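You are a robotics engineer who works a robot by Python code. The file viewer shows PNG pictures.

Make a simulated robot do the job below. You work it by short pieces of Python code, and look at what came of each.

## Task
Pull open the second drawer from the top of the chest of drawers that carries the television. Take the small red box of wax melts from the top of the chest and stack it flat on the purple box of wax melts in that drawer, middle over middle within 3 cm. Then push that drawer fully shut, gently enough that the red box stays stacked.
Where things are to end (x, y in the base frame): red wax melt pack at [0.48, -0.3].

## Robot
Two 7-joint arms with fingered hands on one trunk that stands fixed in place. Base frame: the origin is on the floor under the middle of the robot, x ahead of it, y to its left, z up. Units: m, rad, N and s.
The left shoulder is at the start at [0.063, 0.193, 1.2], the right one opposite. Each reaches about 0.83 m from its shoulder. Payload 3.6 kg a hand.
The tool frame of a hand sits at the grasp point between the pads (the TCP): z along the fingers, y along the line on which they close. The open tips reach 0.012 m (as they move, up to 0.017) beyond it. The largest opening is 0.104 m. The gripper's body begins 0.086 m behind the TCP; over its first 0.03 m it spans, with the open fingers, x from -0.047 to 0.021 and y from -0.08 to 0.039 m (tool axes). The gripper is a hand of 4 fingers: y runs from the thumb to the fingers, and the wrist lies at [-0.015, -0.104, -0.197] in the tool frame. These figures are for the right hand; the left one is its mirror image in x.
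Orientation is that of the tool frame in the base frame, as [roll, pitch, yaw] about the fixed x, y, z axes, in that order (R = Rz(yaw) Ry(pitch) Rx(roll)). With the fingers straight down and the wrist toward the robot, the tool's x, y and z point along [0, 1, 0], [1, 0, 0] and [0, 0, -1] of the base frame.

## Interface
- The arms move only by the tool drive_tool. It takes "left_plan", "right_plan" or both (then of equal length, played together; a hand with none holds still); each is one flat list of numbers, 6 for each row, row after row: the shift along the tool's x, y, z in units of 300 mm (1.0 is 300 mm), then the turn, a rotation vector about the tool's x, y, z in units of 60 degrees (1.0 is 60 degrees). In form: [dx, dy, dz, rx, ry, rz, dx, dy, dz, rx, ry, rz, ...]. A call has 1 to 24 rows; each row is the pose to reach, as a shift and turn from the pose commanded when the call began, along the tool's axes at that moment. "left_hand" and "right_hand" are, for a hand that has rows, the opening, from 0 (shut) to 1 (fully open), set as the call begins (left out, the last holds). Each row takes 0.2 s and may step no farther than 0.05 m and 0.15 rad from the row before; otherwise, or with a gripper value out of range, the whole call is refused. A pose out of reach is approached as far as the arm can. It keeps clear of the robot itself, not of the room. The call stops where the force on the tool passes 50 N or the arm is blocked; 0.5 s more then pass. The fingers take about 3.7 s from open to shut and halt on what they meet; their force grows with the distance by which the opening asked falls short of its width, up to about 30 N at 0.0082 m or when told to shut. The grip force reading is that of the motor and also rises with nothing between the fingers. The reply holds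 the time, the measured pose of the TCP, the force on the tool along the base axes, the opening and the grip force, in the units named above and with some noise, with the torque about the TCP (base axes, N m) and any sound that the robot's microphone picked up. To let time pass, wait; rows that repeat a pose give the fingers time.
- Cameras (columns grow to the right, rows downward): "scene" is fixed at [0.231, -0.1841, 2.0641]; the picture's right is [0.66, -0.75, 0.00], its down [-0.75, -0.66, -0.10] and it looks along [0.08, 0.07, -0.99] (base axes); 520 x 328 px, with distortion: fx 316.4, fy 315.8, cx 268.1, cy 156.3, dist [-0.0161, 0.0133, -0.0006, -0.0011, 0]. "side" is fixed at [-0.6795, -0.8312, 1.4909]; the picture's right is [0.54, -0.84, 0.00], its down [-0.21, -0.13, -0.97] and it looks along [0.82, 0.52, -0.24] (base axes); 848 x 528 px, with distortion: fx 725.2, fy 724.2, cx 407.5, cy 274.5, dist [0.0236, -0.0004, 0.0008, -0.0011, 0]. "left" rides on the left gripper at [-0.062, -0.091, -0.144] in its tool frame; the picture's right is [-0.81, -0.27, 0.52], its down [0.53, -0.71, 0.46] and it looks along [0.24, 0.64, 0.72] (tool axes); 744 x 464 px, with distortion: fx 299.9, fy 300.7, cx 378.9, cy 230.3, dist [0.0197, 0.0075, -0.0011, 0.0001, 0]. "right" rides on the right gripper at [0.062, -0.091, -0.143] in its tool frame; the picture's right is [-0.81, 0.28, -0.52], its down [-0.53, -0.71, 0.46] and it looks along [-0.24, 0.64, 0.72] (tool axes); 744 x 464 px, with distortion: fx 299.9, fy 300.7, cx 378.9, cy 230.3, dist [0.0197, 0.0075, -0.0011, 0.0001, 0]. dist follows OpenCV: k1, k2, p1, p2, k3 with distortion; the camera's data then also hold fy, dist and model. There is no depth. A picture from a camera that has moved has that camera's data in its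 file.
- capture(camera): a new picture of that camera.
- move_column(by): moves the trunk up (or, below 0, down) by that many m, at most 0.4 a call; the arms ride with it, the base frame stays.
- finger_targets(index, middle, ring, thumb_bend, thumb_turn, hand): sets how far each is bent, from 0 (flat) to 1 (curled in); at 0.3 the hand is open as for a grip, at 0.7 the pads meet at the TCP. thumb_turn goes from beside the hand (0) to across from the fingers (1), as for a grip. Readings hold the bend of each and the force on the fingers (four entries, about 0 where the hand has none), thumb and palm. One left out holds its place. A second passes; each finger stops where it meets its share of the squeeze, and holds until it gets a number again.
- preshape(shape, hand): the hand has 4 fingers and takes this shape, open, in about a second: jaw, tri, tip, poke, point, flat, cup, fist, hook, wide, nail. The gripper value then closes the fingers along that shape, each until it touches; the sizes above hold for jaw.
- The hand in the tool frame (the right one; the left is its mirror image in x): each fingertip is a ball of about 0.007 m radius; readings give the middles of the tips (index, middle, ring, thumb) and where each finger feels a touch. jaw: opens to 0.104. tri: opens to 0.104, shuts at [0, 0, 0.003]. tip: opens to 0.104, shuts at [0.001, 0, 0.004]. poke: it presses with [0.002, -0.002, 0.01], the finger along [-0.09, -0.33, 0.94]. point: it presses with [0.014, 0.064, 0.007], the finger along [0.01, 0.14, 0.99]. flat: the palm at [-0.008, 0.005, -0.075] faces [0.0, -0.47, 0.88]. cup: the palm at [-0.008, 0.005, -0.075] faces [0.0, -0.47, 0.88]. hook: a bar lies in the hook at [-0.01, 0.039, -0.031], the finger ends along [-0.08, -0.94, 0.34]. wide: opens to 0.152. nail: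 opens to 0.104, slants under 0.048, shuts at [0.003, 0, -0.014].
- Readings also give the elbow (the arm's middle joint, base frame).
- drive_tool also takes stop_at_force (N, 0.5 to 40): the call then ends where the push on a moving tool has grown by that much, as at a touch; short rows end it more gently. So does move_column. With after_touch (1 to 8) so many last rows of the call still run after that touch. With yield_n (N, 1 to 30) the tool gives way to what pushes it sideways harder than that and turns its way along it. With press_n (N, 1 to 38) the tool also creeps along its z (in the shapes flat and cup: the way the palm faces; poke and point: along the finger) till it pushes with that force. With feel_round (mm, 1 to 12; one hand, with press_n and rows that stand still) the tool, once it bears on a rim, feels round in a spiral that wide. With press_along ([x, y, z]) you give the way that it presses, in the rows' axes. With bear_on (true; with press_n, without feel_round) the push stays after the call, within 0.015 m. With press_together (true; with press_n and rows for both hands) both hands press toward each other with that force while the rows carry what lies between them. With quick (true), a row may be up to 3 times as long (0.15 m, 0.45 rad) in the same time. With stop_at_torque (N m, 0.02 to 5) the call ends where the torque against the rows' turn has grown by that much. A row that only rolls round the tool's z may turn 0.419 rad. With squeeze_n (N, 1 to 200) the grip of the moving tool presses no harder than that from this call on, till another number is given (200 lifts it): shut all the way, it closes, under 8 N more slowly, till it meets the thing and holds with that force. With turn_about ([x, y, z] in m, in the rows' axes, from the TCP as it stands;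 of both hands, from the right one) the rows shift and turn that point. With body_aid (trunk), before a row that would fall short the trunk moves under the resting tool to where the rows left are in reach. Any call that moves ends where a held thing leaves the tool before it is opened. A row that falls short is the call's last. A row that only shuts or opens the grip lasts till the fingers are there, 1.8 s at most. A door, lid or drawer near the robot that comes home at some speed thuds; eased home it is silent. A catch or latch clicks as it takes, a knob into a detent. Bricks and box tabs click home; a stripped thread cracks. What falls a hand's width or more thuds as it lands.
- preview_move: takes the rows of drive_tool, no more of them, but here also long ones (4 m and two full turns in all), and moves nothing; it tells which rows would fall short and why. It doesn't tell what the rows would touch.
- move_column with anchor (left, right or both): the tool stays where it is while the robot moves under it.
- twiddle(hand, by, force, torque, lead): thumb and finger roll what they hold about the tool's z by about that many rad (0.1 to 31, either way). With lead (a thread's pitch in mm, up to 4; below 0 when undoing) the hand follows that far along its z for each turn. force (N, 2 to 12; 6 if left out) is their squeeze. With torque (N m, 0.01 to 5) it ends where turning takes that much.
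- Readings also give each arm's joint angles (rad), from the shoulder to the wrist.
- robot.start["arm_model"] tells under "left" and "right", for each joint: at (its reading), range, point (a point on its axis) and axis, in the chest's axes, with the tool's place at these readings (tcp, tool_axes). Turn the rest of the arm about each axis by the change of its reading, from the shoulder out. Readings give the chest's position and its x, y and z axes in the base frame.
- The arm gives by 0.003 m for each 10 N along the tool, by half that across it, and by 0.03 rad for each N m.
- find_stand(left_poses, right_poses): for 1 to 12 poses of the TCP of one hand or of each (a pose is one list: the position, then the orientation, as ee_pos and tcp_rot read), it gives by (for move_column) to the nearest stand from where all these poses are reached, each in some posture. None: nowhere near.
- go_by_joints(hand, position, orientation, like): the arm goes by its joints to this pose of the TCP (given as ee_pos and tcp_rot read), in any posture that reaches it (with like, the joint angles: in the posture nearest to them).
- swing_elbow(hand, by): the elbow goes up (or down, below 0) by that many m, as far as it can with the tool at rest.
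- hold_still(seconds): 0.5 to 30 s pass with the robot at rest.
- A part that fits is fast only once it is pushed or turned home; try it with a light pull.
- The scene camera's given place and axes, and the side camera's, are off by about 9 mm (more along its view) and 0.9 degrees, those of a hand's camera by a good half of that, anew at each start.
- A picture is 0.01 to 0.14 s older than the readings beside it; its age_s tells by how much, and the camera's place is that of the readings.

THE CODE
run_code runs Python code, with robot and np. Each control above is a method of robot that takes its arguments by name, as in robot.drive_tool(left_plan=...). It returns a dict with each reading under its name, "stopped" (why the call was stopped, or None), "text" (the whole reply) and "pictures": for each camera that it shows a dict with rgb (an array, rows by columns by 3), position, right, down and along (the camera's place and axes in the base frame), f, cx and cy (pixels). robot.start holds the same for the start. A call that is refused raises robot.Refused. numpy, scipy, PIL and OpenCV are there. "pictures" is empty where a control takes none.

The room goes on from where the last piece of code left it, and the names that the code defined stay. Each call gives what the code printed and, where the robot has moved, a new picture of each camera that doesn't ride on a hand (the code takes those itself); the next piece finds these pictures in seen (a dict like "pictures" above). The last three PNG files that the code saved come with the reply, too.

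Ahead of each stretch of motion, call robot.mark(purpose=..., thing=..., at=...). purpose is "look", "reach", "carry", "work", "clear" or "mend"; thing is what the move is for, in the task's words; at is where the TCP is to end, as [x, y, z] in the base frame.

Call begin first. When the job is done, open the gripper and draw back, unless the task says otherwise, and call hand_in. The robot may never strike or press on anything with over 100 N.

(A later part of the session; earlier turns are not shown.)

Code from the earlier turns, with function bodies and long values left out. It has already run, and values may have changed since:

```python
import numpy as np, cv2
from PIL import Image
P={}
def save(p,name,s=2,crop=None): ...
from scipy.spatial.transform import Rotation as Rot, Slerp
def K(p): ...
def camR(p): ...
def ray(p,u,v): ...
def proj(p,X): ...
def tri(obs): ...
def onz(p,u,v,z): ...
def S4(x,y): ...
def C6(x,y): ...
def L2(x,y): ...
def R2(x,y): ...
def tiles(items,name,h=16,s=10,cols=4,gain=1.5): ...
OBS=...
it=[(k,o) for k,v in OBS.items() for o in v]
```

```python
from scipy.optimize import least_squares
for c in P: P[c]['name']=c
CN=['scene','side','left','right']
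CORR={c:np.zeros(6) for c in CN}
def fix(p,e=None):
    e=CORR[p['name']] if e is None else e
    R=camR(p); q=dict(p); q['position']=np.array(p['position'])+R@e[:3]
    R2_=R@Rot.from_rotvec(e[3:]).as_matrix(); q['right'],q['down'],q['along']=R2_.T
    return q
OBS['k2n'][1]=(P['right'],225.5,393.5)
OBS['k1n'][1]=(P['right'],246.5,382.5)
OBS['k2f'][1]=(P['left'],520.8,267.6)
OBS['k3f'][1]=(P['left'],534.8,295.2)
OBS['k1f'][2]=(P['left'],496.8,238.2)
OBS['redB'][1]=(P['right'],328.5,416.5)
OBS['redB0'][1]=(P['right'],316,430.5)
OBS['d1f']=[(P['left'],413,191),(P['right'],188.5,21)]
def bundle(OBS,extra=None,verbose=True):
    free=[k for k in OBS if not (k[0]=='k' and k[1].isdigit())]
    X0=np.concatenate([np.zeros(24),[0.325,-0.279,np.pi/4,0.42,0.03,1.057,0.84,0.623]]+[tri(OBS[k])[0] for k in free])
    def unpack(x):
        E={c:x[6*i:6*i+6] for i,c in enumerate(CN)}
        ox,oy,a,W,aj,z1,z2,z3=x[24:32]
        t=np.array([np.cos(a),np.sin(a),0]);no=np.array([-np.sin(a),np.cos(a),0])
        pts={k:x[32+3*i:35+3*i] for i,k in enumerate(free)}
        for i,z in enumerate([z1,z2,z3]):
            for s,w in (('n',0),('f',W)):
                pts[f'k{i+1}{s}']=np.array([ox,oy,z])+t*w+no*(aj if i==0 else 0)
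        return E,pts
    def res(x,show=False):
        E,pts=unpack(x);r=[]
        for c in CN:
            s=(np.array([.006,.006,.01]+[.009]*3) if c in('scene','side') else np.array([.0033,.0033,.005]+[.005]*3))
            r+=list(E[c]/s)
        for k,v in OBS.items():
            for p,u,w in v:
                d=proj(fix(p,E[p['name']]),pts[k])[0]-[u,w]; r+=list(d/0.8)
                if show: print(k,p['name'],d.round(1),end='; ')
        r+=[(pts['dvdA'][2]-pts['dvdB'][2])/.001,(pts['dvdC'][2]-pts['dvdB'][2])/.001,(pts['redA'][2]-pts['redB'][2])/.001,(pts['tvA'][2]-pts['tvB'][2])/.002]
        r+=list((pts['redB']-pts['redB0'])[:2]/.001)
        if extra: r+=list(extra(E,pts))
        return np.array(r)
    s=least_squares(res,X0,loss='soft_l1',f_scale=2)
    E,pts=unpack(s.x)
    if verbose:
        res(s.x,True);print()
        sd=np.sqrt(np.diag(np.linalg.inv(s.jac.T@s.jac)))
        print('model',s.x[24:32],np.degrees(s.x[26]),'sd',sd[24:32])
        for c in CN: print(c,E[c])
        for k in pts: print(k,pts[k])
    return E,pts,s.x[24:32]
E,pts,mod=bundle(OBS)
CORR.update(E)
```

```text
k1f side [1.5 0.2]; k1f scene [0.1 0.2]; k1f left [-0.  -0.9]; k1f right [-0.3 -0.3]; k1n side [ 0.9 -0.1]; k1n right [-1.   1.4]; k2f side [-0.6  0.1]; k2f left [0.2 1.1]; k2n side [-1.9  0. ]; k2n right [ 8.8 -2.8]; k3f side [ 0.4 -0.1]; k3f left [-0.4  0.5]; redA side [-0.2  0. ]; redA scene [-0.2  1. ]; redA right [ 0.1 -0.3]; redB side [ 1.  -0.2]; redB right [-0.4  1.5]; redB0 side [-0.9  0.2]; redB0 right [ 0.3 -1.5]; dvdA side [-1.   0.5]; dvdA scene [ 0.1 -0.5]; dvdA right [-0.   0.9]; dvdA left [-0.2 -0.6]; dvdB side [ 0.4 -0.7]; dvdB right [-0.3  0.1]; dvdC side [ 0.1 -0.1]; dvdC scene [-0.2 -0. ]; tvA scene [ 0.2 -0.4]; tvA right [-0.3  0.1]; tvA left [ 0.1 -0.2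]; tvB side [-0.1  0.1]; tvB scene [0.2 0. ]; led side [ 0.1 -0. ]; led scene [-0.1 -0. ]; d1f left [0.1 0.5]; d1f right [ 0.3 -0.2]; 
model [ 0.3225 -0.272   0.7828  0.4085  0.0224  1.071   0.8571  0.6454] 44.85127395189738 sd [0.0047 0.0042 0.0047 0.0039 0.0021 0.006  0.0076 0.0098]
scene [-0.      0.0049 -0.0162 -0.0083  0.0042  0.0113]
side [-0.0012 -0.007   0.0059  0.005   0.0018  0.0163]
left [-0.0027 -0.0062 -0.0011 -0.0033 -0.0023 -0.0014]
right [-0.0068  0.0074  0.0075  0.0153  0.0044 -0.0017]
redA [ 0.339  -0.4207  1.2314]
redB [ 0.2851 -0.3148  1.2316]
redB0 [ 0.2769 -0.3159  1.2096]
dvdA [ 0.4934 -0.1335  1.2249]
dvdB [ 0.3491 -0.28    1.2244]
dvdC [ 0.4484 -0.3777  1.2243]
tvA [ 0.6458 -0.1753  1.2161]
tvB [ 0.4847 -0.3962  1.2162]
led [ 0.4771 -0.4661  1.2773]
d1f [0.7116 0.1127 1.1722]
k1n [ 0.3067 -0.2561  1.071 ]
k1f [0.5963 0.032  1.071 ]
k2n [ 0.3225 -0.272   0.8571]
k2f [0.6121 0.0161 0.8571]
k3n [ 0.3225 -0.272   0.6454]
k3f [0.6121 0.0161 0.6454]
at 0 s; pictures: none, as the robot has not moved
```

```python
OBS['k3n']=[OBS['k2n'].pop(1)]
OBS['k4n']=[R2(430,797)];OBS['k5n']=[R2(416,803)]
OBS['k4f']=[L2(1087,630)];OBS['k5f']=[L2(1102,660),R2(371,577),C6(145,694)]
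OBS['k5n'].append(L2(1428,763))
OBS['redB'][1]=(P['right'],326,431)
def bundle(OBS,extra=None,verbose=True):
    free=[k for k in OBS if not (k[0]=='k' and k[1].isdigit())]
    X0=np.concatenate([np.zeros(24),[0.325,-0.279,np.pi/4,0.42,0.03,1.057,0.84,0.623,0.41,0.2]]+[tri(OBS[k])[0] for k in free])
    def unpack(x):
        E={c:x[6*i:6*i+6] for i,c in enumerate(CN)}
        ox,oy,a,W,aj=x[24:29]
        t=np.array([np.cos(a),np.sin(a),0]);no=np.array([-np.sin(a),np.cos(a),0])
        pts={k:x[34+3*i:37+3*i] for i,k in enumerate(free)}
        for i,z in enumerate(x[29:34]):
            for s,w in (('n',0),('f',W)):
                pts[f'k{i+1}{s}']=np.array([ox,oy,z])+t*w+no*(aj if i==0 else 0)
        return E,pts
    def res(x,show=False):
        E,pts=unpack(x);r=[]
        for c in CN:
            s=(np.array([.006,.006,.01]+[.009]*3) if c in('scene','side') else np.array([.0033,.0033,.005]+[.005]*3))
            r+=list(E[c]/s)
        for k,v in OBS.items():
            for p,u,w in v:
                d=proj(fix(p,E[p['name']]),pts[k])[0]-[u,w]; r+=list(d/0.8)
                if show: print(k,p['name'],d.round(1),end='; ')
        r+=[(pts['dvdA'][2]-pts['dvdB'][2])/.001,(pts['dvdC'][2]-pts['dvdB'][2])/.001,(pts['redA'][2]-pts['redB'][2])/.001,(pts['tvA'][2]-pts['tvB'][2])/.002]
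        r+=list((pts['redB']-pts['redB0'])[:2]/.001)
        r+=list(np.diff(x[29:34],2)/.002)
        if extra: r+=list(extra(E,pts))
        return np.array(r)
    s=least_squares(res,X0,loss='soft_l1',f_scale=2)
    E,pts=unpack(s.x)
    if verbose:
        res(s.x,True);print()
        sd=np.sqrt(np.diag(np.linalg.inv(s.jac.T@s.jac)))
        print('model',s.x[24:34],np.degrees(s.x[26]),'sd',sd[24:34])
        for c in CN: print(c,E[c])
        for k in pts: print(k,pts[k])
    return E,pts,s.x[24:34]
E,pts,mod=bundle(OBS)
CORR.update(E)
```

```text
k1f side [0.4 0.1]; k1f scene [-0.2  0.4]; k1f left [-0.7  0.5]; k1f right [ 0.1 -0.2]; k1n side [-0.2  0.1]; k1n right [0.5 0.3]; k2f side [ 0.3 -0.3]; k2f left [0.4 0. ]; k2n side [-0.4 -0.2]; k3f side [0.2 0.1]; k3f left [-0.4  0.4]; redA side [ 0.1 -0.2]; redA scene [-0.3  1.5]; redA right [-0.2 -0.4]; redB side [-0.1  0.1]; redB right [0. 0.]; redB0 side [-0.4  0.2]; redB0 right [ 0.4 -0.1]; dvdA side [-0.7  0.2]; dvdA scene [ 0.1 -0.6]; dvdA right [-0.2  1.2]; dvdA left [-0.3 -0.7]; dvdB side [ 0.8 -1.1]; dvdB right [-0.5  0.1]; dvdC side [0.2 0.2]; dvdC scene [-0.2 -0.2]; tvA scene [ 0.2 -0.2]; tvA right [-0.2 -0.7]; tvA left [0.5 0.1]; tvB side [-0.1  0.5]; tvB scene [ 0.2 -0.1]; led side [ 0. -0.]; led scene [-0.1 -0. ]; d1f left [0.1 0.4]; d1f right [ 0.3 -0.2]; k3n right [-0.1 -0.2]; k4n right [ 0.  -0.1]; k5n right [-0.4  0.3]; k5n left [-0.1 -0.6]; k4f left [0.5 0.3]; k5f left [-0.1 -0.2]; k5f right [-0.  0.]; k5f scene [ 0.3 -0.3]; 
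model [ 0.3262 -0.2777  0.7846  0.4098  0.0299  1.0701  0.8564  0.6432  0.4299  0.2164] 44.95453790114447 sd [0.0038 0.0032 0.0037 0.0034 0.0015 0.0053 0.0069 0.0087 0.0106 0.0128]
scene [-0.0018  0.0066 -0.0164 -0.0068  0.0061  0.009 ]
side [-0.0043 -0.0032  0.004   0.007   0.004   0.0039]
left [-0.0009 -0.0024  0.0011  0.0015 -0.0024 -0.0095]
right [-0.0016  0.0018  0.0056  0.0003 -0.0074 -0.0004]
redA [ 0.3377 -0.4213  1.233 ]
redB [ 0.2747 -0.3177  1.2331]
redB0 [ 0.2746 -0.3176  1.2096]
dvdA [ 0.4935 -0.1331  1.2251]
dvdB [ 0.3488 -0.2803  1.2248]
dvdC [ 0.4487 -0.3773  1.225 ]
tvA [ 0.646  -0.1752  1.2156]
tvB [ 0.4851 -0.3959  1.2172]
led [ 0.4767 -0.4655  1.2799]
d1f [0.7102 0.1122 1.172 ]
k1n [ 0.3051 -0.2565  1.0701]
k1f [0.5951 0.0331 1.0701]
k2n [ 0.3262 -0.2777  0.8564]
k2f [0.6163 0.0119 0.8564]
k3n [ 0.3262 -0.2777  0.6432]
k3f [0.6163 0.0119 0.6432]
k4n [ 0.3262 -0.2777  0.4299]
k4f [0.6163 0.0119 0.4299]
k5n [ 0.3262 -0.2777  0.2164]
k5f [0.6163 0.0119 0.2164]
at 0 s; pictures: none, as the robot has not moved
```

```python
T=np.array([1,1,0])/2**.5; N=np.array([1,-1,0])/2**.5; Z=np.array([0,0,1.])
def ab(X): return np.array([X@T,X@N,X[2]])
def W(a,b,z): return a*T+b*N+z*Z
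F={c:fix(P[c]) for c in P}
def fx(o): return (fix(o[0]),o[1],o[2])
X,e=tri([(F['side'],121,508),(F['scene'],164,221)]);print('cone',X,e,ab(X))
for uv in [(123.5,220),(160,262),(185,255)]: print(onz(F['scene'],*uv,X[2]))
print('cardboard')
for o in [R2(128,558),R2(338,525),L2(978,797),L2(1016,664)]: print(ab(onz(*fx(o),0)))
X,e=tri([fx(L2(835,462)),fx(R2(326,80))]);print(ab(X),e)
X,e=tri([fx(L2(783,456)),fx(R2(326,80))]);print(ab(X),e)
print('wall',ab(onz(*fx(R2(60,520)),0)),ab(onz(*fx(L2(905,880)),0)))
print('red')
rc=np.array([onz(*fx(S4(*uv)),1.233) for uv in [(409,291),(541,330),(727,293),(588,257)]]);print(rc)
rb=np.array([onz(*fx(S4(*uv)),1.2096) for uv in [(409,350),(540,390),(726,349)]]);print(rb)
print(np.linalg.norm(np.diff(rb,axis=0),axis=1))
print('top corner',ab(onz(*fx(S4(545,428)),1.209)), ab(onz(*fx(L2(791,347)),1.209)))
print('vase',ab(onz(*fx(C6(424,240)),1.225)))
print('rose',[ (ab(x[0]),x[1]) for x in [tri([fx(C6(450,60)),fx(L2(835,10))])]])
print('side',ab(F['side']['position']))
def onb(p,u,v,b):
    o,d=ray(p,u,v);return o+d*(b-o@N)/(d@N)
def ona(p,u,v,a):
    o,d=ray(p,u,v);return o+d*(a-o@T)/(d@T)
for uv in [(475,503),(511,503),(468,1015),(538,1030),(572,1028),(515,522),(505,990)]: print(uv,ab(ona(*fx(S4(*uv)),-0.103)))
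for uv in [(370,1055),(380,1148),(395,1100),(427,1095),(347,1100),(420,1072),(425,1118)]: print('knob',uv,ab(ona(*fx(S4(*uv)),0.0343)))
save(P['side'],'a.png',12,(435,450,485,500))
```

```text
cone [-0.1127  0.0112  0.9273] [0.0033, 0.0033] [-0.0718 -0.0876  0.9273]
[-0.2027  0.1211  0.9273]
[-0.2255 -0.0778  0.9273]
[-0.1494 -0.1284  0.9273]
cardboard
[0.6471 0.0905 0.    ]
[0.6465 0.4066 0.    ]
[0.6427 0.0905 0.    ]
[0.638  0.3967 0.    ]
[0.5831 0.3798 1.1188] [0.0117, 0.0117]
[0.714  0.4052 1.0285] [0.0028, 0.0028]
wall [0.7419 0.0136 0.    ] [ 0.7433 -0.1342  0.    ]
red
[[ 0.2756 -0.3174  1.233 ]
 [ 0.2476 -0.3865  1.233 ]
 [ 0.3364 -0.4217  1.233 ]
 [ 0.3648 -0.3508  1.233 ]]
[[ 0.276  -0.3176  1.2096]
 [ 0.2505 -0.3853  1.2096]
 [ 0.3415 -0.4201  1.2096]]
[0.0724 0.0974]
top corner [-0.1407  0.4356  1.209 ] [0.608  0.4368 1.209 ]
vase [0.4245 0.5007 1.225 ]
rose [(array([0.4165, 0.4547, 1.4452]), [0.0276, 0.0276])]
side [-1.0628  0.1041  1.493 ]
(475, 503) [-0.103   0.4231  1.1707]
(511, 503) [-0.103   0.4369  1.1697]
(468, 1015) [-0.103   0.4246  0.967 ]
(538, 1030) [-0.103   0.4527  0.9575]
(572, 1028) [-0.103   0.4665  0.9567]
(515, 522) [-0.103   0.4386  1.1623]
(505, 990) [-0.103   0.4391  0.9757]
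knob (370, 1055) [0.0343 0.4264 0.878 ]
knob (380, 1148) [0.0343 0.4315 0.833 ]
knob (395, 1100) [0.0343 0.438  0.8552]
knob (427, 1095) [0.0343 0.4525 0.8558]
knob (347, 1100) [0.0343 0.4163 0.8579]
knob (420, 1072) [0.0343 0.4491 0.8672]
knob (425, 1118) [0.0343 0.4517 0.8449]
at 0 s; pictures: a.png
```

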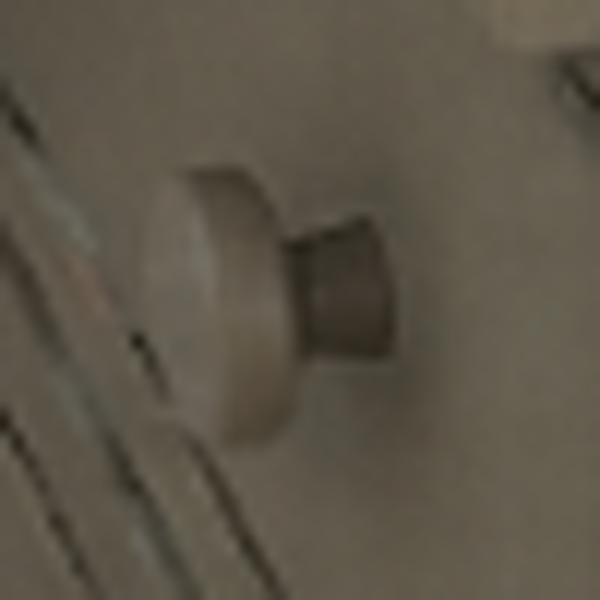

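```python
AM=robot.start['arm_model']; S0=robot.start
def chestT(s):
    M=np.eye(4);M[:3,:3]=np.array(s['chest axes']).T;M[:3,3]=s['chest position'];return M
def rotm(a,th):
    a=a/np.linalg.norm(a);Kx=np.array([[0,-a[2],a[1]],[a[2],0,-a[0]],[-a[1],a[0],0]])
    return np.eye(3)+np.sin(th)*Kx+(1-np.cos(th))*Kx@Kx
AMn={h:{k:np.array(v,float) for k,v in AM[h].items()} for h in AM}
def fk(h,q,C):
    m=AMn[h];M=C.copy();pt=[];ax=[]
    for i in range(7):
        pt.append(M[:3,:3]@m['point'][i]+M[:3,3]);ax.append(M[:3,:3]@m['axis'][i])
        R=rotm(m['axis'][i],q[i]-m['at'][i]);G=np.eye(4);G[:3,:3]=R;G[:3,3]=m['point'][i]-R@m['point'][i];M=M@G
    return M[:3,:3]@m['tcp']+M[:3,3],M[:3,:3]@m['tool_axes'].T,np.array(pt),np.array(ax)
def spheres(h,q,C):
    p,R,pt,ax=fk(h,q,C);sg=1 if h=='right' else -1
    S=[]
    u=pt[2]-pt[1];u/=np.linalg.norm(u)
    for s in (0.1,0.15,0.2,0.25): S.append(('upper',pt[1]+u*s,0.046))
    S.append(('elbow',pt[3],0.06))
    f=pt[4]-pt[5];f/=np.linalg.norm(f)
    S.append(('ball',pt[5]+f*0.115,0.06))
    for s in (0.06,0.17,0.22): S.append(('fore',pt[5]+f*s,0.045))
    S.append(('wrist',pt[5],0.046))
    g=pt[6]-pt[5];g/=np.linalg.norm(g)
    S.append(('hbase',pt[5]+g*0.06,0.04));S.append(('hbase',pt[5]+g*0.1,0.036))
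    for nm,v,r in [('palm',(-0.012,-0.015,-0.095),0.036),('palm',(-0.012,0.015,-0.075),0.034),('cam',(0.064,-0.097,-0.150),0.02)]:
        S.append((nm,p+R@(np.array(v)*[sg,1,1]),r))
    return S
def overlay(p,S,name,s=2):
    im=cv2.resize(np.asarray(p['rgb']).astype(np.uint8),None,fx=s,fy=s,interpolation=cv2.INTER_CUBIC)
    for nm,c,r in S:
        z=(c-p['position'])@p['along']
        if z<0.05: continue
        uv=proj(p,c)[0];cv2.circle(im,tuple(int(x) for x in (uv+.5)*s-.5),int(r*p['f']/z*s),(0,255,0),1)
    Image.fromarray(im).save(name)
C0=chestT(S0)
SS=[]
for h in ('left','right'):
    p,R,pt,ax=fk(h,S0[h+'_joint angles'],C0);print(p,S0[h+'_ee_pos'],pt[3],S0[h+'_elbow']);SS+=spheres(h,S0[h+'_joint angles'],C0)
overlay(F['side'],SS,'a.png');overlay(F['scene'],SS,'b.png',3)
print('back corner',ab(onz(F['side'],767,288,1.209)))
q=np.array(S0['right_joint angles']);
for j4 in (0.035,2.0,2.3,2.513):
    q[3]=j4;pt=fk('right',q,C0)[2];print(j4,np.linalg.norm(pt[5]-pt[1]))
```

```text
[0.4004 0.1271 1.4341] [0.4004, 0.1273, 1.4349] [0.2308 0.3324 1.4233] [0.2307, 0.3315, 1.4218]
[ 0.3319 -0.2585  1.3947] [0.3316, -0.2573, 1.3947] [ 0.036  -0.4099  1.4226] [0.0371, -0.4099, 1.4272]
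back corner [-0.137   0.8701  1.209 ]
0.035 0.6009371096360063
2.0 0.3737938339529811
2.3 0.2991190970720911
2.513 0.24202040118873924
at 0 s; pictures: a.png, b.png
```

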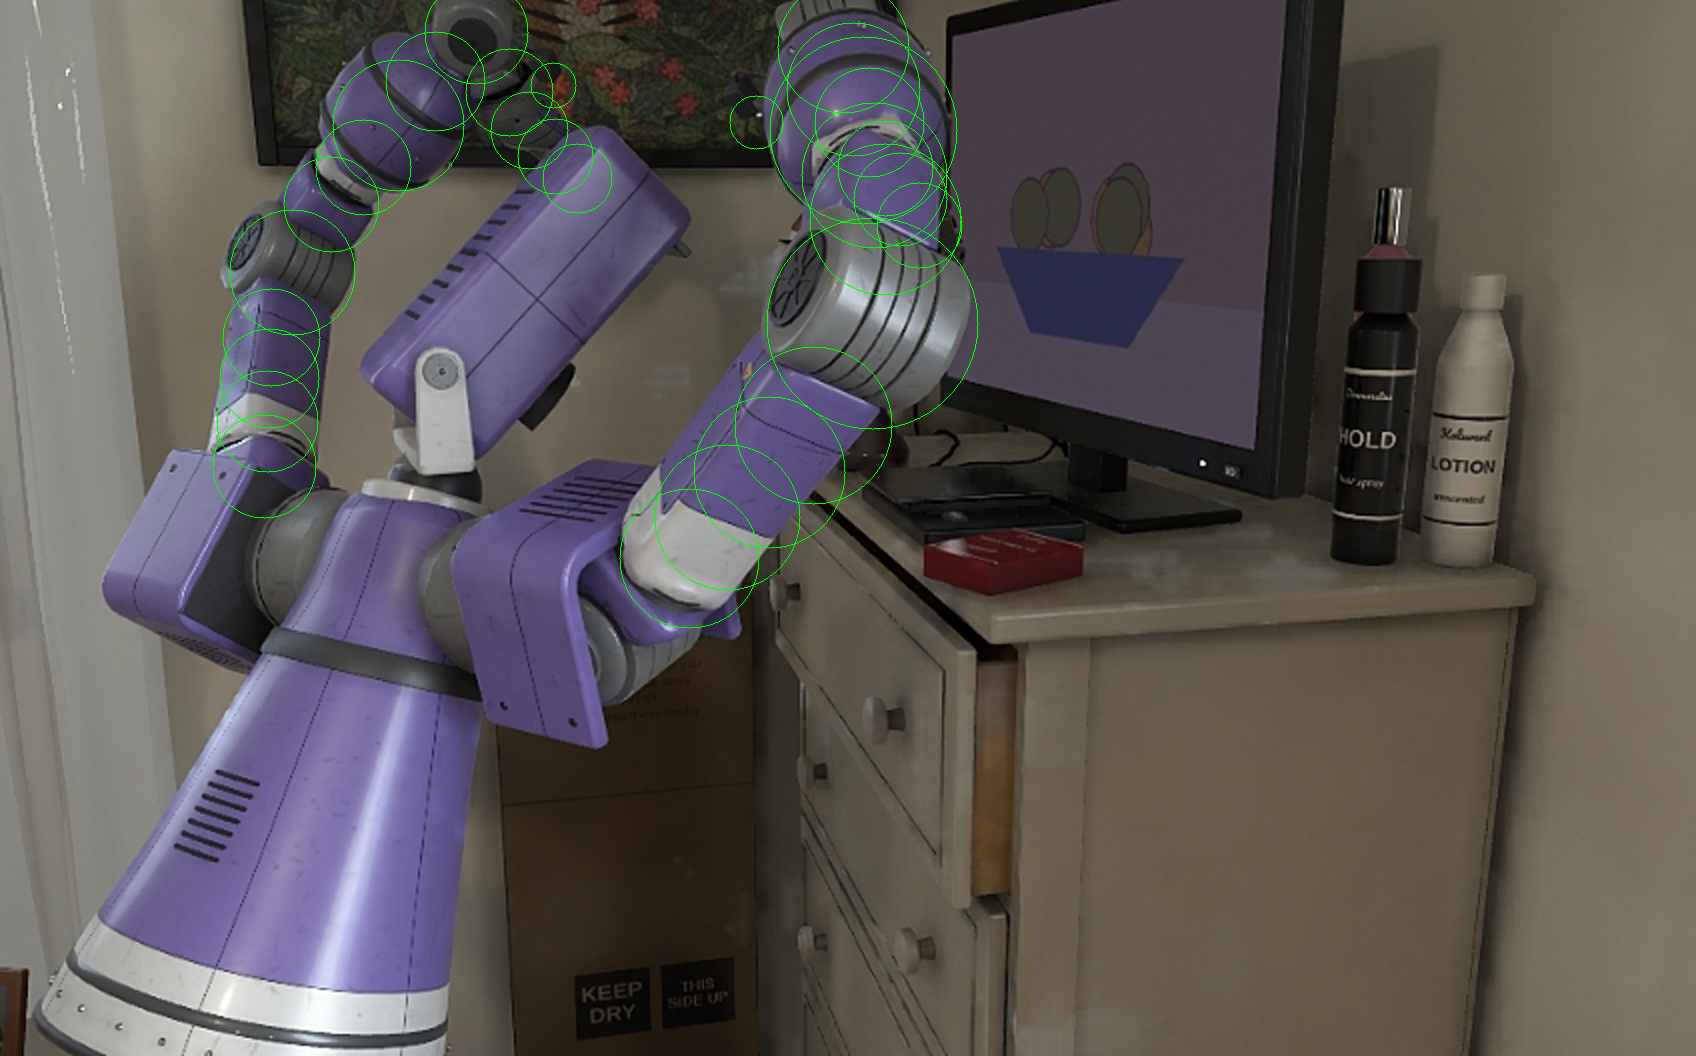

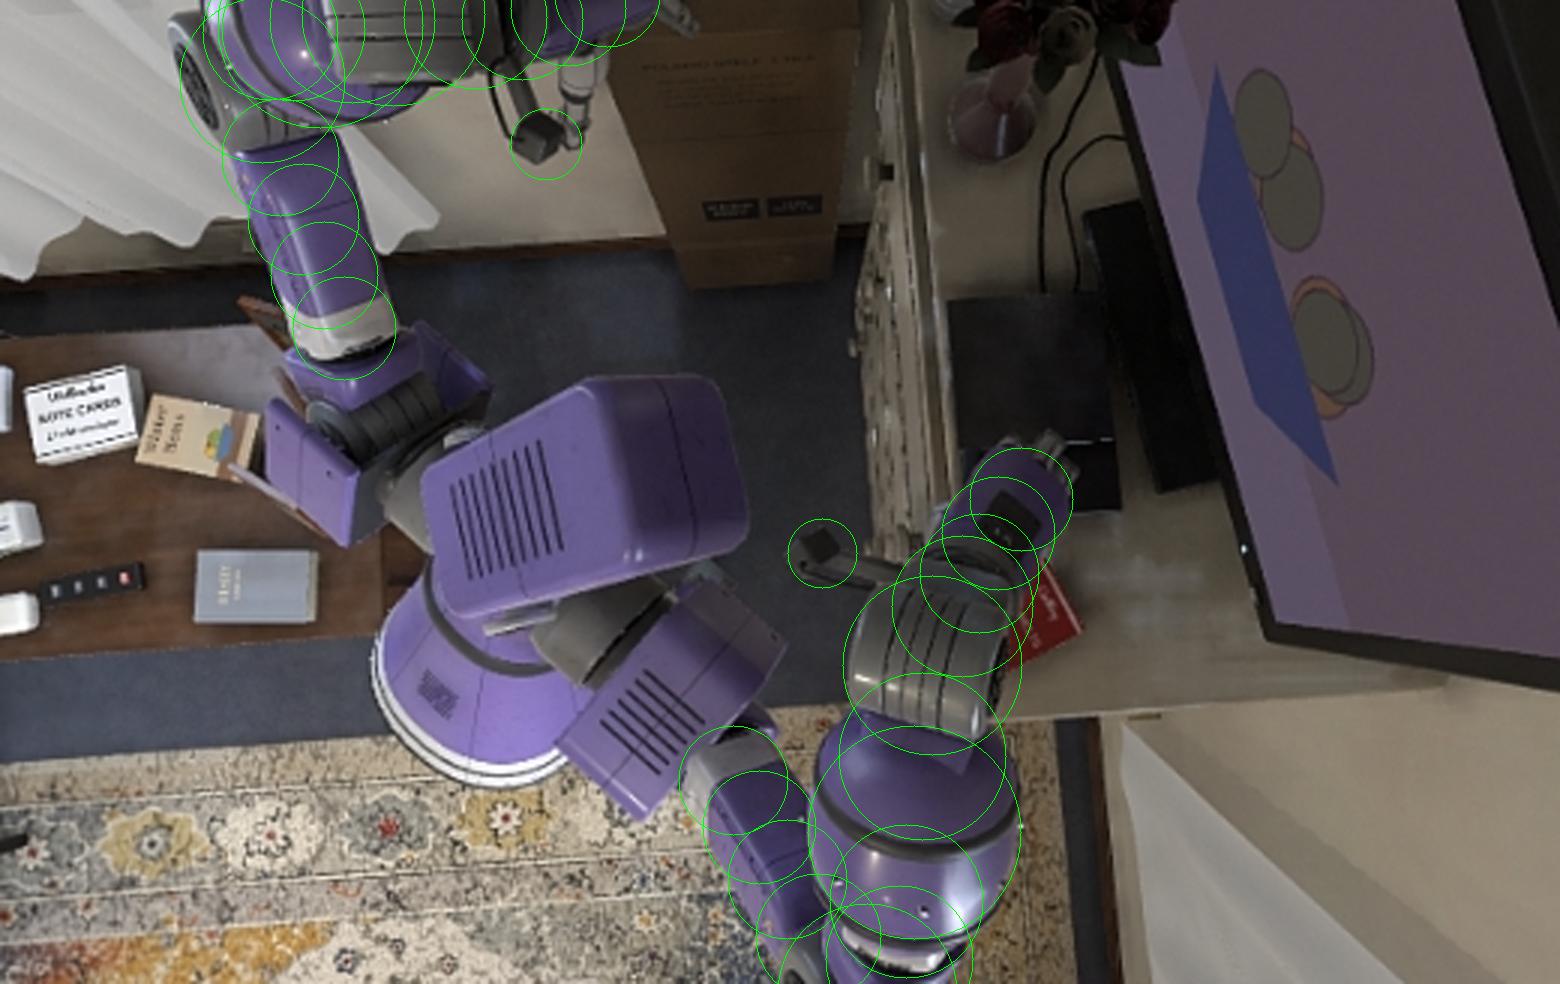

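```python
def Rtool(y,z):
    y=np.array(y,float);z=np.array(z,float);z/=np.linalg.norm(z);y-=z*(y@z);y/=np.linalg.norm(y);return np.stack([np.cross(y,z),y,z],1)
def Rdown(psi,ty=0,tx=0):
    p=np.radians(psi);return Rtool([np.cos(p),np.sin(p),0],[0,0,-1])@Rot.from_euler('yx',[ty,tx],degrees=True).as_matrix()
def rpy(R): return Rot.from_matrix(R).as_euler('xyz')
def Rof(s,h): return Rot.from_euler('xyz',s[h+'_tcp_rot']).as_matrix()
def boxes(d):
    B={'body':((-0.125,0.467,0),(0.6,0.87,1.185)),'top':((-0.141,0.435,1.183),(0.61,0.87,1.21)),
       'dr1':((-0.104,0.422,0.966),(0.582,0.47,1.172)),'k1n':((0.012,0.390,1.048),(0.056,0.423,1.092)),'k1f':((0.422,0.390,1.048),(0.466,0.423,1.092)),
       'front':((-0.104,0.452-d,0.754),(0.582,0.470-d,0.958)),'sideN':((-0.095,0.46-d,0.76),(-0.078,0.47,0.95)),'sideF':((0.556,0.46-d,0.76),(0.573,0.47,0.95)),
       'low':((-0.104,0.452,0),(0.582,0.47,0.746)),'card':((0.635,0.08,0),(0.75,0.41,1.04)),'roses':((0.33,0.41,1.21),(0.52,0.6,1.55))}
    return {k:(np.array(a),np.array(b)) for k,(a,b) in B.items()}
def clear(S,d,n=3):
    out={}
    for k,(lo,hi) in boxes(d).items():
        for nm,c,r in S:
            x=ab(c);dd=np.linalg.norm(np.maximum(np.maximum(lo-x,x-hi),0))-r
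            out[(nm,k)]=min(out.get((nm,k),9),dd)
    return sorted([(round(float(v),3),)+k for k,v in out.items()])[:n]
def swivel(h,pt):
    u=pt[5]-pt[1];u/=np.linalg.norm(u);e=pt[3]-pt[1]
    out=np.array([0,1. if h=='left' else -1.,0]);out-=u*(out@u);out/=np.linalg.norm(out)
    up=np.cross(u,out)*(1 if h=='left' else -1)
    return np.degrees(np.arctan2(e@up,e@out))
def ik(h,p,R,C,sw,q0):
    lo,hi=AMn[h]['range'].T
    def r(q):
        pp,RR,pt,ax=fk(h,q,C)
        return np.concatenate([(pp-p)*5,Rot.from_matrix(RR@R.T).as_rotvec(),[np.radians(swivel(h,pt)-sw)*0.5]])
    s=least_squares(r,np.clip(q0,lo+1e-3,hi-1e-3),bounds=(lo,hi),max_nfev=60)
    return s.x,np.linalg.norm(s.fun)
qR0=np.array(S0['right_joint angles']);qL0=np.array(S0['left_joint angles'])
print(swivel('right',fk('right',qR0,C0)[2]),swivel('left',fk('left',qL0,C0)[2]))
pick=np.array([0.308,-0.369,1.224])
print('pick')
for sw in (-40,-20,0,20,40,60):
    q,e=ik('right',pick,Rdown(69),C0,sw,qR0);print(sw,q.round(2),round(e,3),fk('right',q,C0)[2][3],clear(spheres('right',q,C0),0.28))
print('place')
for d in (0.26,0.3):
  for psi in (40,55,70):
    for sw in (-30,-15,0):
        q,e=ik('right',W(0.127,0.5515-d,0.812),Rdown(psi),C0,sw,np.array([0.5,1.1,-0.5,2.3,-1,1.2,-2.5]));print(d,psi,sw,q.round(2),round(e,3),clear(spheres('right',q,C0),d))
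print(robot.find_stand(right_poses=[list(pick)+list(rpy(Rdown(69)))]))
print(robot.find_stand(right_poses=[list(W(0.127,0.28,0.812))+list(rpy(Rdown(55)))]))
RK=Rtool(T,N)
print(robot.find_stand(left_poses=[list(W(0.444,b,0.857))+list(rpy(RK)) for b in (0.43,0.15)]))
```

```text
32.249642122538084 -13.793204269020881
pick
-40 [ 1.32  1.17  0.3   2.05 -0.99  2.01 -3.  ] 0.5 [ 0.1677 -0.4837  1.1474] [(0.02, 'fore', 'top'), (0.03, 'elbow', 'top'), (0.039, 'elbow', 'body')]
-20 [ 1.35  1.23  0.24  2.05 -0.98  2.01 -3.  ] 0.488 [ 0.158  -0.489   1.1607] [(0.03, 'fore', 'top'), (0.036, 'elbow', 'top'), (0.043, 'upper', 'top')]
0 [ 1.4   1.28  0.18  2.05 -0.97  2.01 -3.  ] 0.524 [ 0.1481 -0.4933  1.1734] [(0.041, 'fore', 'top'), (0.044, 'elbow', 'top'), (0.048, 'upper', 'top')]
20 [ 1.45  1.34  0.1   2.05 -0.96  2.01 -3.  ] 0.601 [ 0.1382 -0.4967  1.1858] [(0.052, 'elbow', 'top'), (0.052, 'fore', 'top'), (0.054, 'upper', 'top')]
40 [ 1.54  1.38 -0.    2.04 -0.94  2.01 -3.  ] 0.705 [ 0.1283 -0.4993  1.1978] [(0.061, 'elbow', 'top'), (0.062, 'upper', 'top'), (0.063, 'fore', 'top')]
60 [-1.12  1.62  2.57  2.09 -0.94  1.87 -3.  ] 0.822 [ 0.0937 -0.5036  1.2233] [(0.067, 'palm', 'top'), (0.09, 'elbow', 'top'), (0.09, 'upper', 'top')]
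place
0.26 40 -30 [ 0.3   0.92 -0.6   2.49 -2.74  1.09 -2.79] 0.0 [(-0.016, 'ball', 'sideN'), (-0.01, 'cam', 'front'), (0.015, 'fore', 'sideN')]
0.26 40 -15 [ 0.62  1.09 -0.98  2.49 -2.82  1.   -2.52] 0.0 [(-0.01, 'cam', 'front'), (0.002, 'ball', 'sideN'), (0.016, 'fore', 'dr1')]
0.26 40 0 [ 1.14  1.16 -1.52  2.48 -2.86  0.93 -2.26] 0.025 [(-0.018, 'fore', 'dr1'), (-0.005, 'cam', 'front'), (-0.004, 'ball', 'dr1')]
0.26 55 -30 [ 0.43  1.   -0.68  2.45 -2.53  1.01 -3.  ] 0.058 [(-0.007, 'ball', 'sideN'), (0.008, 'cam', 'front'), (0.016, 'ball', 'dr1')]
0.26 55 -15 [ 0.65  1.12 -0.94  2.43 -2.53  0.88 -2.9 ] 0.0 [(-0.003, 'ball', 'dr1'), (0.002, 'fore', 'dr1'), (0.006, 'ball', 'sideN')]
0.26 55 0 [ 1.22  1.2  -1.57  2.43 -2.66  0.75 -2.6 ] 0.0 [(-0.029, 'fore', 'dr1'), (-0.02, 'ball', 'dr1'), (-0.0, 'fore', 'body')]
0.26 70 -30 [ 0.79  1.1  -1.07  2.44 -2.48  0.92 -3.  ] 0.207 [(-0.01, 'fore', 'dr1'), (-0.004, 'ball', 'dr1'), (0.011, 'ball', 'sideN')]
0.26 70 -15 [ 1.02  1.16 -1.31  2.41 -2.43  0.79 -3.  ] 0.113 [(-0.027, 'fore', 'dr1'), (-0.019, 'ball', 'dr1'), (0.005, 'fore', 'body')]
0.26 70 0 [ 1.35  1.19 -1.66  2.37 -2.36  0.65 -3.  ] 0.024 [(-0.044, 'fore', 'dr1'), (-0.036, 'ball', 'dr1'), (-0.016, 'fore', 'body')]
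0.3 40 -30 [ 0.3   0.85 -0.71  2.51 -2.86  1.15 -2.75] 0.04 [(-0.027, 'ball', 'sideN'), (-0.005, 'cam', 'front'), (0.001, 'fore', 'sideN')]
0.3 40 -15 [ 0.62  1.   -1.04  2.51 -2.86  1.09 -2.5 ] 0.052 [(-0.009, 'ball', 'sideN'), (0.001, 'cam', 'front'), (0.01, 'fore', 'sideN')]
0.3 40 0 [ 1.07  1.06 -1.49  2.51 -2.86  1.06 -2.26] 0.079 [(-0.012, 'fore', 'dr1'), (0.006, 'cam', 'front'), (0.011, 'fore', 'body')]
0.3 55 -30 [ 0.36  0.9  -0.7   2.5  -2.65  1.09 -3.  ] 0.02 [(-0.018, 'ball', 'sideN'), (0.006, 'fore', 'sideN'), (0.014, 'cam', 'front')]
0.3 55 -15 [ 0.64  1.05 -1.03  2.5  -2.7   0.97 -2.79] 0.0 [(-0.003, 'ball', 'sideN'), (0.016, 'cam', 'front'), (0.019, 'fore', 'sideN')]
0.3 55 0 [ 1.13  1.11 -1.57  2.5  -2.82  0.88 -2.49] 0.0 [(-0.011, 'fore', 'dr1'), (0.007, 'ball', 'dr1'), (0.007, 'fore', 'body')]
0.3 70 -30 [ 0.7   1.01 -1.03  2.48 -2.55  1.02 -3.  ] 0.16 [(0.001, 'ball', 'sideN'), (0.012, 'fore', 'dr1'), (0.013, 'fore', 'sideN')]
0.3 70 -15 [ 0.86  1.08 -1.2   2.46 -2.5   0.89 -3.  ] 0.062 [(-0.006, 'fore', 'dr1'), (0.006, 'ball', 'dr1'), (0.009, 'ball', 'sideN')]
0.3 70 0 [ 1.21  1.13 -1.57  2.44 -2.5   0.75 -2.9 ] 0.0 [(-0.027, 'fore', 'dr1'), (-0.011, 'ball', 'dr1'), (-0.007, 'fore', 'body')]
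{'stopped': None, 'text': 'by: 0.0', 'by': 0.0, 'pictures': {}}
{'stopped': None, 'text': 'by: 0.0', 'by': 0.0, 'pictures': {}}
solution.py:74: UserWarning: Gimbal lock detected. Setting third angle to zero since it is not possible to uniquely determine all angles.
{'stopped': None, 'text': 'by: -0.1', 'by': -0.1, 'pictures': {}}
at 0 s; pictures: scene, side
```

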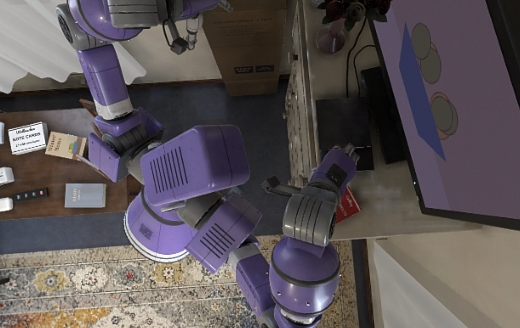

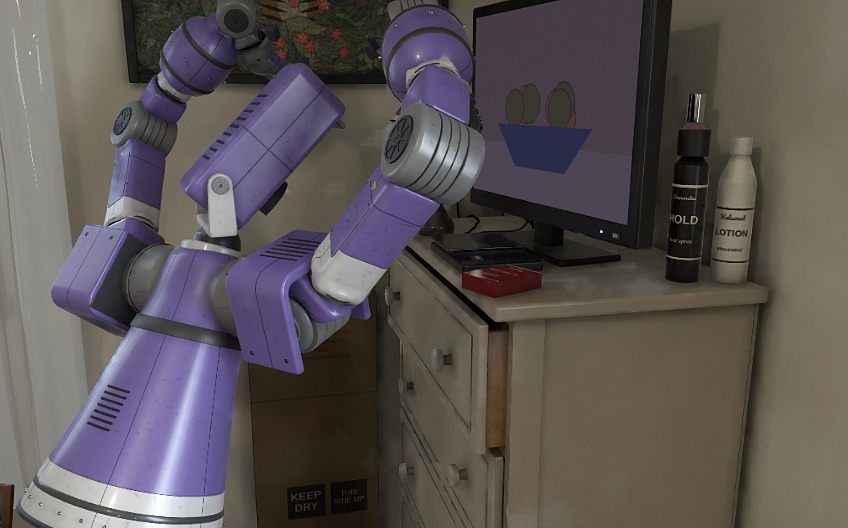

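```python
import warnings; warnings.filterwarnings('ignore')
from scipy.optimize import brentq
def sub1(w,u,v):
    u=u-w*(w@u);v=v-w*(w@v);return np.arctan2(w@np.cross(u,v),u@v)
def dec3(R,w1,w2,w3):
    # R=rot(w1,a)rot(w2,b)rot(w3,c)
    u=w3;v=R@w3;c12=w1@w2
    al=(c12*(w2@u)-w1@v)/(c12**2-1);be=(c12*(w1@v)-w2@u)/(c12**2-1);cr=np.cross(w1,w2)
    g2=(1-al**2-be**2-2*al*be*c12)/(cr@cr)
    out=[]
    for g in (1,-1):
        z=al*w1+be*w2+g*np.sqrt(max(g2,0))*cr
        b=sub1(w2,u,z);a=sub1(w1,z,v);R3=(rotm(w1,a)@rotm(w2,b)).T@R
        out.append(np.array([a,b,sub1(w3,w2,R3@w2)]))
    return out
def wrap(q): return (q+np.pi)%(2*np.pi)-np.pi
for h in AMn: AMn[h]['axis']/=np.linalg.norm(AMn[h]['axis'],axis=1)[:,None]
def ikall(h,p,R,C,sw,lim=True):
    m=AMn[h];A=m['axis'];Pt=m['point'];R0=m['tool_axes'].T;Rc=C[:3,:3]
    w=p+R@(R0.T@(Pt[5]-m['tcp']));sh=Rc@Pt[1]+C[:3,3];D=np.linalg.norm(w-sh)
    wq=lambda q4:Pt[3]+rotm(A[3],q4-m['at'][3])@(Pt[5]-Pt[3])-Pt[1]
    try:q4=brentq(lambda x:np.linalg.norm(wq(x))-D,0.22,2.9)
    except: return []
    def fr(u,e):
        u=u/np.linalg.norm(u);e=e-u*(e@u);e/=np.linalg.norm(e);return np.stack([u,e,np.cross(u,e)],1)
    u=(w-sh)/D;out=np.array([0,1. if h=='left' else -1.,0]);out-=u*(out@u);out/=np.linalg.norm(out);up=np.cross(u,out)*(1 if h=='left' else -1)
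    e=out*np.cos(np.radians(sw))+up*np.sin(np.radians(sw))
    Rs=Rc.T@fr(u,e)@fr(wq(q4),Pt[3]-Pt[1]).T
    Rw=(Rs@rotm(A[3],q4-m['at'][3])).T@Rc.T@R@R0.T
    res=[]
    for a in dec3(Rs,*A[:3]):
        for b in dec3(Rw,*A[4:]):
            q=wrap(m['at']+np.concatenate([a,[q4-m['at'][3]],b]))
            if not lim or margin(h,q)>-0.01: res.append(q)
    return res
def margin(h,q):
    lo,hi=AMn[h]['range'].T;return float(np.min(np.minimum(q-lo,hi-q)))
print(ikall('right',np.array(S0['right_ee_pos']),Rof(S0,'right'),C0,32))
def show(h,p,R,C,d,sws=range(-90,91,15)):
    for sw in sws:
        for q in ikall(h,p,R,C,sw): print('  ',sw,q.round(2),'m',round(margin(h,q),2),'elb',fk(h,q,C)[2][3].round(2),clear(spheres(h,q,C),d,2))
print('left knob');show('left',W(0.444,0.43,0.857),RK,C0,0)
print('left pulled');show('left',W(0.444,0.15,0.857),RK,C0,0.28)
print('pick');show('right',pick,Rdown(69),C0,0.28)
print('pick -21');show('right',pick,Rdown(-21),C0,0.28)
print('pick -111');show('right',pick,Rdown(-111),C0,0.28)
```

```text
.5803,  0.5744]), array([ 0.6593,  2.3152,  0.6929,  1.7304, -0.8962,  1.5805, -2.5672])]
left knob
   -90 [ 0.56 -0.19 -0.14  1.34  0.22  0.1   1.18] m 0.22 elb [0.13 0.13 0.9 ] [(0.063, 'palm', 'front'), (0.078, 'palm', 'body')]
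   -75 [ 0.59 -0.04 -0.35  1.34 -1.92 -0.22 -2.76] m 0.24 elb [0.14 0.17 0.89] [(0.063, 'palm', 'front'), (0.078, 'palm', 'body')]
   -75 [ 0.59 -0.04 -0.35  1.34  1.22  0.22  0.38] m 0.37 elb [0.14 0.17 0.89] [(0.063, 'palm', 'front'), (0.078, 'palm', 'body')]
   -60 [ 0.66  0.11 -0.56  1.34 -1.62 -0.39 -2.87] m 0.13 elb [0.15 0.21 0.9 ] [(0.063, 'palm', 'front'), (0.078, 'palm', 'body')]
   -60 [ 0.66  0.11 -0.56  1.34  1.53  0.39  0.27] m 0.51 elb [0.15 0.21 0.9 ] [(0.063, 'palm', 'front'), (0.078, 'palm', 'body')]
   -45 [ 0.76  0.23 -0.79  1.34 -1.43 -0.55 -2.86] m 0.15 elb [0.18 0.24 0.91] [(0.063, 'palm', 'front'), (0.078, 'palm', 'body')]
   -45 [ 0.76  0.23 -0.79  1.34  1.71  0.55  0.29] m 0.63 elb [0.18 0.24 0.91] [(0.063, 'palm', 'front'), (0.078, 'palm', 'body')]
   -30 [ 0.89  0.32 -1.03  1.34 -1.28 -0.72 -2.8 ] m 0.21 elb [0.21 0.27 0.93] [(0.063, 'palm', 'front'), (0.078, 'palm', 'body')]
   -30 [ 0.89  0.32 -1.03  1.34  1.86  0.72  0.35] m 0.72 elb [0.21 0.27 0.93] [(0.063, 'palm', 'front'), (0.078, 'palm', 'body')]
   -15 [ 1.04  0.38 -1.3   1.34 -1.14 -0.88 -2.71] m 0.29 elb [0.24 0.28 0.95] [(0.063, 'palm', 'front'), (0.078, 'palm', 'body')]
   -15 [ 1.04  0.38 -1.3   1.34  2.01  0.88  0.43] m 0.79 elb [0.24 0.28 0.95] [(0.063, 'palm', 'front'), (0.078, 'palm', 'body')]
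   0 [ 1.21  0.41 -1.57  1.34 -0.99 -1.02 -2.61] m 0.39 elb [0.27 0.29 0.98] [(0.063, 'palm', 'front'), (0.078, 'palm', 'body')]
   0 [ 1.21  0.41 -1.57  1.34  2.15  1.02  0.53] m 0.71 elb [0.27 0.29 0.98] [(0.063, 'palm', 'front'), (0.078, 'palm', 'body')]
   15 [ 1.37  0.38 -1.85  1.34 -0.85 -1.16 -2.5 ] m 0.51 elb [0.3  0.28 1.01] [(0.063, 'palm', 'front'), (0.078, 'palm', 'body')]
   15 [ 1.37  0.38 -1.85  1.34  2.3   1.16  0.64] m 0.57 elb [0.3  0.28 1.01] [(0.063, 'palm', 'front'), (0.078, 'palm', 'body')]
   30 [ 1.53  0.32 -2.11  1.34 -0.69 -1.27 -2.37] m 0.46 elb [0.32 0.27 1.04] [(0.063, 'palm', 'front'), (0.078, 'palm', 'body')]
   30 [ 1.53  0.32 -2.11  1.34  2.45  1.27  0.77] m 0.41 elb [0.32 0.27 1.04] [(0.063, 'palm', 'front'), (0.078, 'palm', 'body')]
   45 [ 1.65  0.23 -2.36  1.34 -0.52 -1.37 -2.23] m 0.21 elb [0.34 0.24 1.07] [(0.063, 'palm', 'front'), (0.078, 'palm', 'body')]
   45 [ 1.65  0.23 -2.36  1.34  2.62  1.37  0.92] m 0.21 elb [0.34 0.24 1.07] [(0.063, 'palm', 'front'), (0.078, 'palm', 'body')]
left pulled
   -90 [-0.09  0.13  0.16  1.92  2.34 -0.3  -0.6 ] m 0.52 elb [-0.07  0.24  0.92] [(0.063, 'palm', 'front'), (0.103, 'hbase', 'front')]
   -90 [-0.09  0.13  0.16  1.92 -0.8   0.3   2.54] m 0.46 elb [-0.07  0.24  0.92] [(0.063, 'palm', 'front'), (0.103, 'hbase', 'front')]
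   -75 [-0.11  0.33  0.01  1.92  0.15  0.22  1.71] m 0.59 elb [-0.07  0.29  0.93] [(0.063, 'palm', 'front'), (0.103, 'hbase', 'front')]
   -60 [-0.09  0.54 -0.16  1.92 -2.19 -0.35 -2.11] m 0.59 elb [-0.05  0.35  0.95] [(0.063, 'palm', 'front'), (0.103, 'hbase', 'front')]
   -60 [-0.09  0.54 -0.16  1.92  0.95  0.35  1.03] m 0.59 elb [-0.05  0.35  0.95] [(0.063, 'palm', 'front'), (0.103, 'hbase', 'front')]
   -45 [-0.03  0.74 -0.36  1.92 -1.85 -0.55 -2.34] m 0.59 elb [-0.02  0.39  0.97] [(0.063, 'palm', 'front'), (0.103, 'hbase', 'front')]
   -45 [-0.03  0.74 -0.36  1.92  1.29  0.55  0.8 ] m 0.59 elb [-0.02  0.39  0.97] [(0.063, 'palm', 'front'), (0.103, 'hbase', 'front')]
   -30 [ 0.12  0.92 -0.63  1.92 -1.66 -0.76 -2.4 ] m 0.59 elb [0.02 0.43 1.  ] [(0.063, 'palm', 'front'), (0.103, 'hbase', 'front')]
   -30 [ 0.12  0.92 -0.63  1.92  1.48  0.76  0.74] m 0.59 elb [0.02 0.43 1.  ] [(0.063, 'palm', 'front'), (0.103, 'hbase', 'front')]
   -15 [ 0.4   1.06 -1.03  1.92 -1.52 -0.99 -2.41] m 0.59 elb [0.07 0.45 1.02] [(0.063, 'palm', 'front'), (0.103, 'hbase', 'front')]
   -15 [ 0.4   1.06 -1.03  1.92  1.63  0.99  0.73] m 0.59 elb [0.07 0.45 1.02] [(0.063, 'palm', 'front'), (0.103, 'hbase', 'front')]
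   0 [ 0.83  1.12 -1.57  1.92 -1.39 -1.21 -2.38] m 0.59 elb [0.12 0.46 1.05] [(0.063, 'palm', 'front'), (0.103, 'hbase', 'front')]
   0 [ 0.83  1.12 -1.57  1.92  1.75  1.21  0.76] m 0.59 elb [0.12 0.46 1.05] [(0.063, 'palm', 'front'), (0.103, 'hbase', 'front')]
   15 [ 1.26  1.06 -2.12  1.92 -1.26 -1.42 -2.32] m 0.45 elb [0.18 0.45 1.07] [(0.063, 'palm', 'front'), (0.103, 'hbase', 'front')]
   15 [ 1.26  1.06 -2.12  1.92  1.88  1.42  0.82] m 0.45 elb [0.18 0.45 1.07] [(0.063, 'palm', 'front'), (0.103, 'hbase', 'front')]
   30 [ 1.54  0.92 -2.51  1.92 -1.13 -1.63 -2.24] m 0.06 elb [0.23 0.43 1.08] [(0.063, 'palm', 'front'), (0.104, 'hbase', 'front')]
   30 [ 1.54  0.92 -2.51  1.92  2.01  1.63  0.9 ] m 0.06 elb [0.23 0.43 1.08] [(0.063, 'palm', 'front'), (0.103, 'hbase', 'front')]
pick
   0 [-0.36  1.56  1.59  1.8   2.3  -1.86 -0.63] m 0.15 elb [ 0.08 -0.5   1.22] [(0.055, 'palm', 'top'), (0.08, 'palm', 'body')]
   0 [-0.36  1.56  1.59  1.8  -0.84  1.86  2.51] m 0.15 elb [ 0.08 -0.5   1.22] [(0.055, 'palm', 'top'), (0.08, 'palm', 'body')]
   0 [ 2.77  1.58 -1.54  1.8   2.3  -1.86 -0.63] m 0.15 elb [ 0.08 -0.5   1.22] [(0.055, 'palm', 'top'), (0.08, 'palm', 'body')]
   0 [ 2.77  1.58 -1.54  1.8  -0.84  1.86  2.51] m 0.15 elb [ 0.08 -0.5   1.22] [(0.055, 'palm', 'top'), (0.08, 'palm', 'body')]
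   15 [ 1.19  1.77 -0.13  1.8   2.42 -1.71 -0.79] m 0.3 elb [ 0.05 -0.5   1.26] [(0.055, 'palm', 'top'), (0.08, 'palm', 'body')]
   15 [ 1.19  1.77 -0.13  1.8  -0.72  1.71  2.36] m 0.3 elb [ 0.05 -0.5   1.26] [(0.055, 'palm', 'top'), (0.08, 'palm', 'body')]
   30 [ 1.08  1.96 -0.2   1.8   2.56 -1.58 -0.95] m 0.3 elb [ 0.02 -0.48  1.31] [(0.055, 'palm', 'top'), (0.08, 'palm', 'body')]
   30 [ 1.08  1.96 -0.2   1.8  -0.58  1.58  2.19] m 0.42 elb [ 0.02 -0.48  1.31] [(0.055, 'palm', 'top'), (0.08, 'palm', 'body')]
   45 [ 0.98  2.15 -0.28  1.8   2.72 -1.48 -1.14] m 0.14 elb [ 0.   -0.46  1.35] [(0.055, 'palm', 'top'), (0.08, 'palm', 'body')]
   45 [ 0.98  2.15 -0.28  1.8  -0.42  1.48  2.  ] m 0.41 elb [ 0.   -0.46  1.35] [(0.055, 'palm', 'top'), (0.08, 'palm', 'body')]
   60 [ 0.88  2.34 -0.38  1.8  -0.24  1.41  1.8 ] m 0.23 elb [-0.   -0.42  1.4 ] [(0.055, 'palm', 'top'), (0.08, 'palm', 'body')]
   75 [ 0.77  2.52 -0.48  1.8  -0.05  1.38  1.59] m 0.05 elb [ 0.01 -0.39  1.44] [(0.055, 'palm', 'top'), (0.08, 'palm', 'body')]
pick -21
   0 [-0.14  1.55  1.58  2.28  1.65 -2.01  0.96] m -0.0 elb [ 0.08 -0.51  1.22] [(0.055, 'palm', 'top'), (0.08, 'palm', 'body')]
   0 [-0.14  1.55  1.58  2.28 -1.5   2.01 -2.19] m -0.0 elb [ 0.08 -0.51  1.22] [(0.055, 'palm', 'top'), (0.08, 'palm', 'body')]
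   15 [ 1.47  1.8  -0.16  2.28  1.73 -1.77  0.93] m 0.24 elb [ 0.02 -0.5   1.26] [(0.055, 'palm', 'top'), (0.08, 'palm', 'body')]
   15 [ 1.47  1.8  -0.16  2.28 -1.41  1.77 -2.22] m 0.24 elb [ 0.02 -0.5   1.26] [(0.055, 'palm', 'top'), (0.08, 'palm', 'body')]
   30 [ 1.36  2.03 -0.18  2.28  1.82 -1.53  0.88] m 0.24 elb [-0.02 -0.48  1.3 ] [(0.055, 'palm', 'top'), (0.08, 'palm', 'body')]
   30 [ 1.36  2.03 -0.18  2.28 -1.32  1.53 -2.26] m 0.24 elb [-0.02 -0.48  1.3 ] [(0.055, 'palm', 'top'), (0.08, 'palm', 'body')]
   45 [ 1.28  2.25 -0.23  2.28  1.92 -1.29  0.8 ] m 0.24 elb [-0.06 -0.44  1.35] [(0.055, 'palm', 'top'), (0.08, 'palm', 'body')]
   45 [ 1.28  2.25 -0.23  2.28 -1.22  1.29 -2.34] m 0.24 elb [-0.06 -0.44  1.35] [(0.055, 'palm', 'top'), (0.08, 'palm', 'body')]
   60 [ 1.19  2.47 -0.3   2.28  2.06 -1.07  0.7 ] m 0.09 elb [-0.08 -0.39  1.39] [(0.055, 'palm', 'top'), (0.08, 'palm', 'body')]
   60 [ 1.19  2.47 -0.3   2.28 -1.08  1.07 -2.45] m 0.09 elb [-0.08 -0.39  1.39] [(0.055, 'palm', 'top'), (0.08, 'palm', 'body')]
pick -111
   45 [ 0.51  2.38  0.3   2.07  2.04 -1.96  2.43] m 0.04 elb [ 0.08 -0.4   1.43] [(0.055, 'palm', 'top'), (0.08, 'palm', 'body')]
   45 [ 0.51  2.38  0.3   2.07 -1.1   1.97 -0.71] m 0.04 elb [ 0.08 -0.4   1.43] [(0.055, 'palm', 'top'), (0.08, 'palm', 'body')]
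at 0 s; pictures: none, as the robot has not moved
```

```python
import time
def wristpose(h,w,u):
    # hand axis a little off u
    u=np.array(u,float);u/=np.linalg.norm(u)
    side=np.array([0,1.,0]) ; ax=u*np.cos(0.6)+side*np.sin(0.6)*(1 if h=='left' else -1)
    R=Rot.align_vectors([ax,np.cross(ax,[0.3,0.1,1])],[[0,0.602,0.7986],[1,0,0]],weights=[100,1])[0].as_matrix()
    p=w-R@np.array([0.015 if h=='left' else -0.015,-0.104,-0.197]);return list(p)+list(rpy(R))
sh=np.array([0.063,-0.193,1.2])
for u in ([0,0,1],[-0.6,-0.3,0.74],[0.7,0,0.7]):
    u=np.array(u,float);u/=np.linalg.norm(u);t0=time.time()
    print(u,[(D,robot.find_stand(right_poses=[wristpose('right',sh+u*D,u)])['by']) for D in (0.55,0.58,0.61,0.64,0.67,0.70,0.73,0.76)],time.time()-t0)
```

```text
[0. 0. 1.] [(0.55, 0.1), (0.58, 0.1), (0.61, 0.1), (0.64, 0.1), (0.67, 0.1), (0.7, None), (0.73, None), (0.76, None)] 0.48966407775878906
[-0.6007 -0.3004  0.7409] [(0.55, 0.1), (0.58, 0.1), (0.61, 0.1), (0.64, 0.1), (0.67, 0.1), (0.7, None), (0.73, None), (0.76, None)] 0.4772930145263672
[0.7071 0.     0.7071] [(0.55, 0.1), (0.58, 0.1), (0.61, None), (0.64, None), (0.67, None), (0.7, None), (0.73, None), (0.76, None)] 0.46714043617248535
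at 0 s; pictures: scene, side
```

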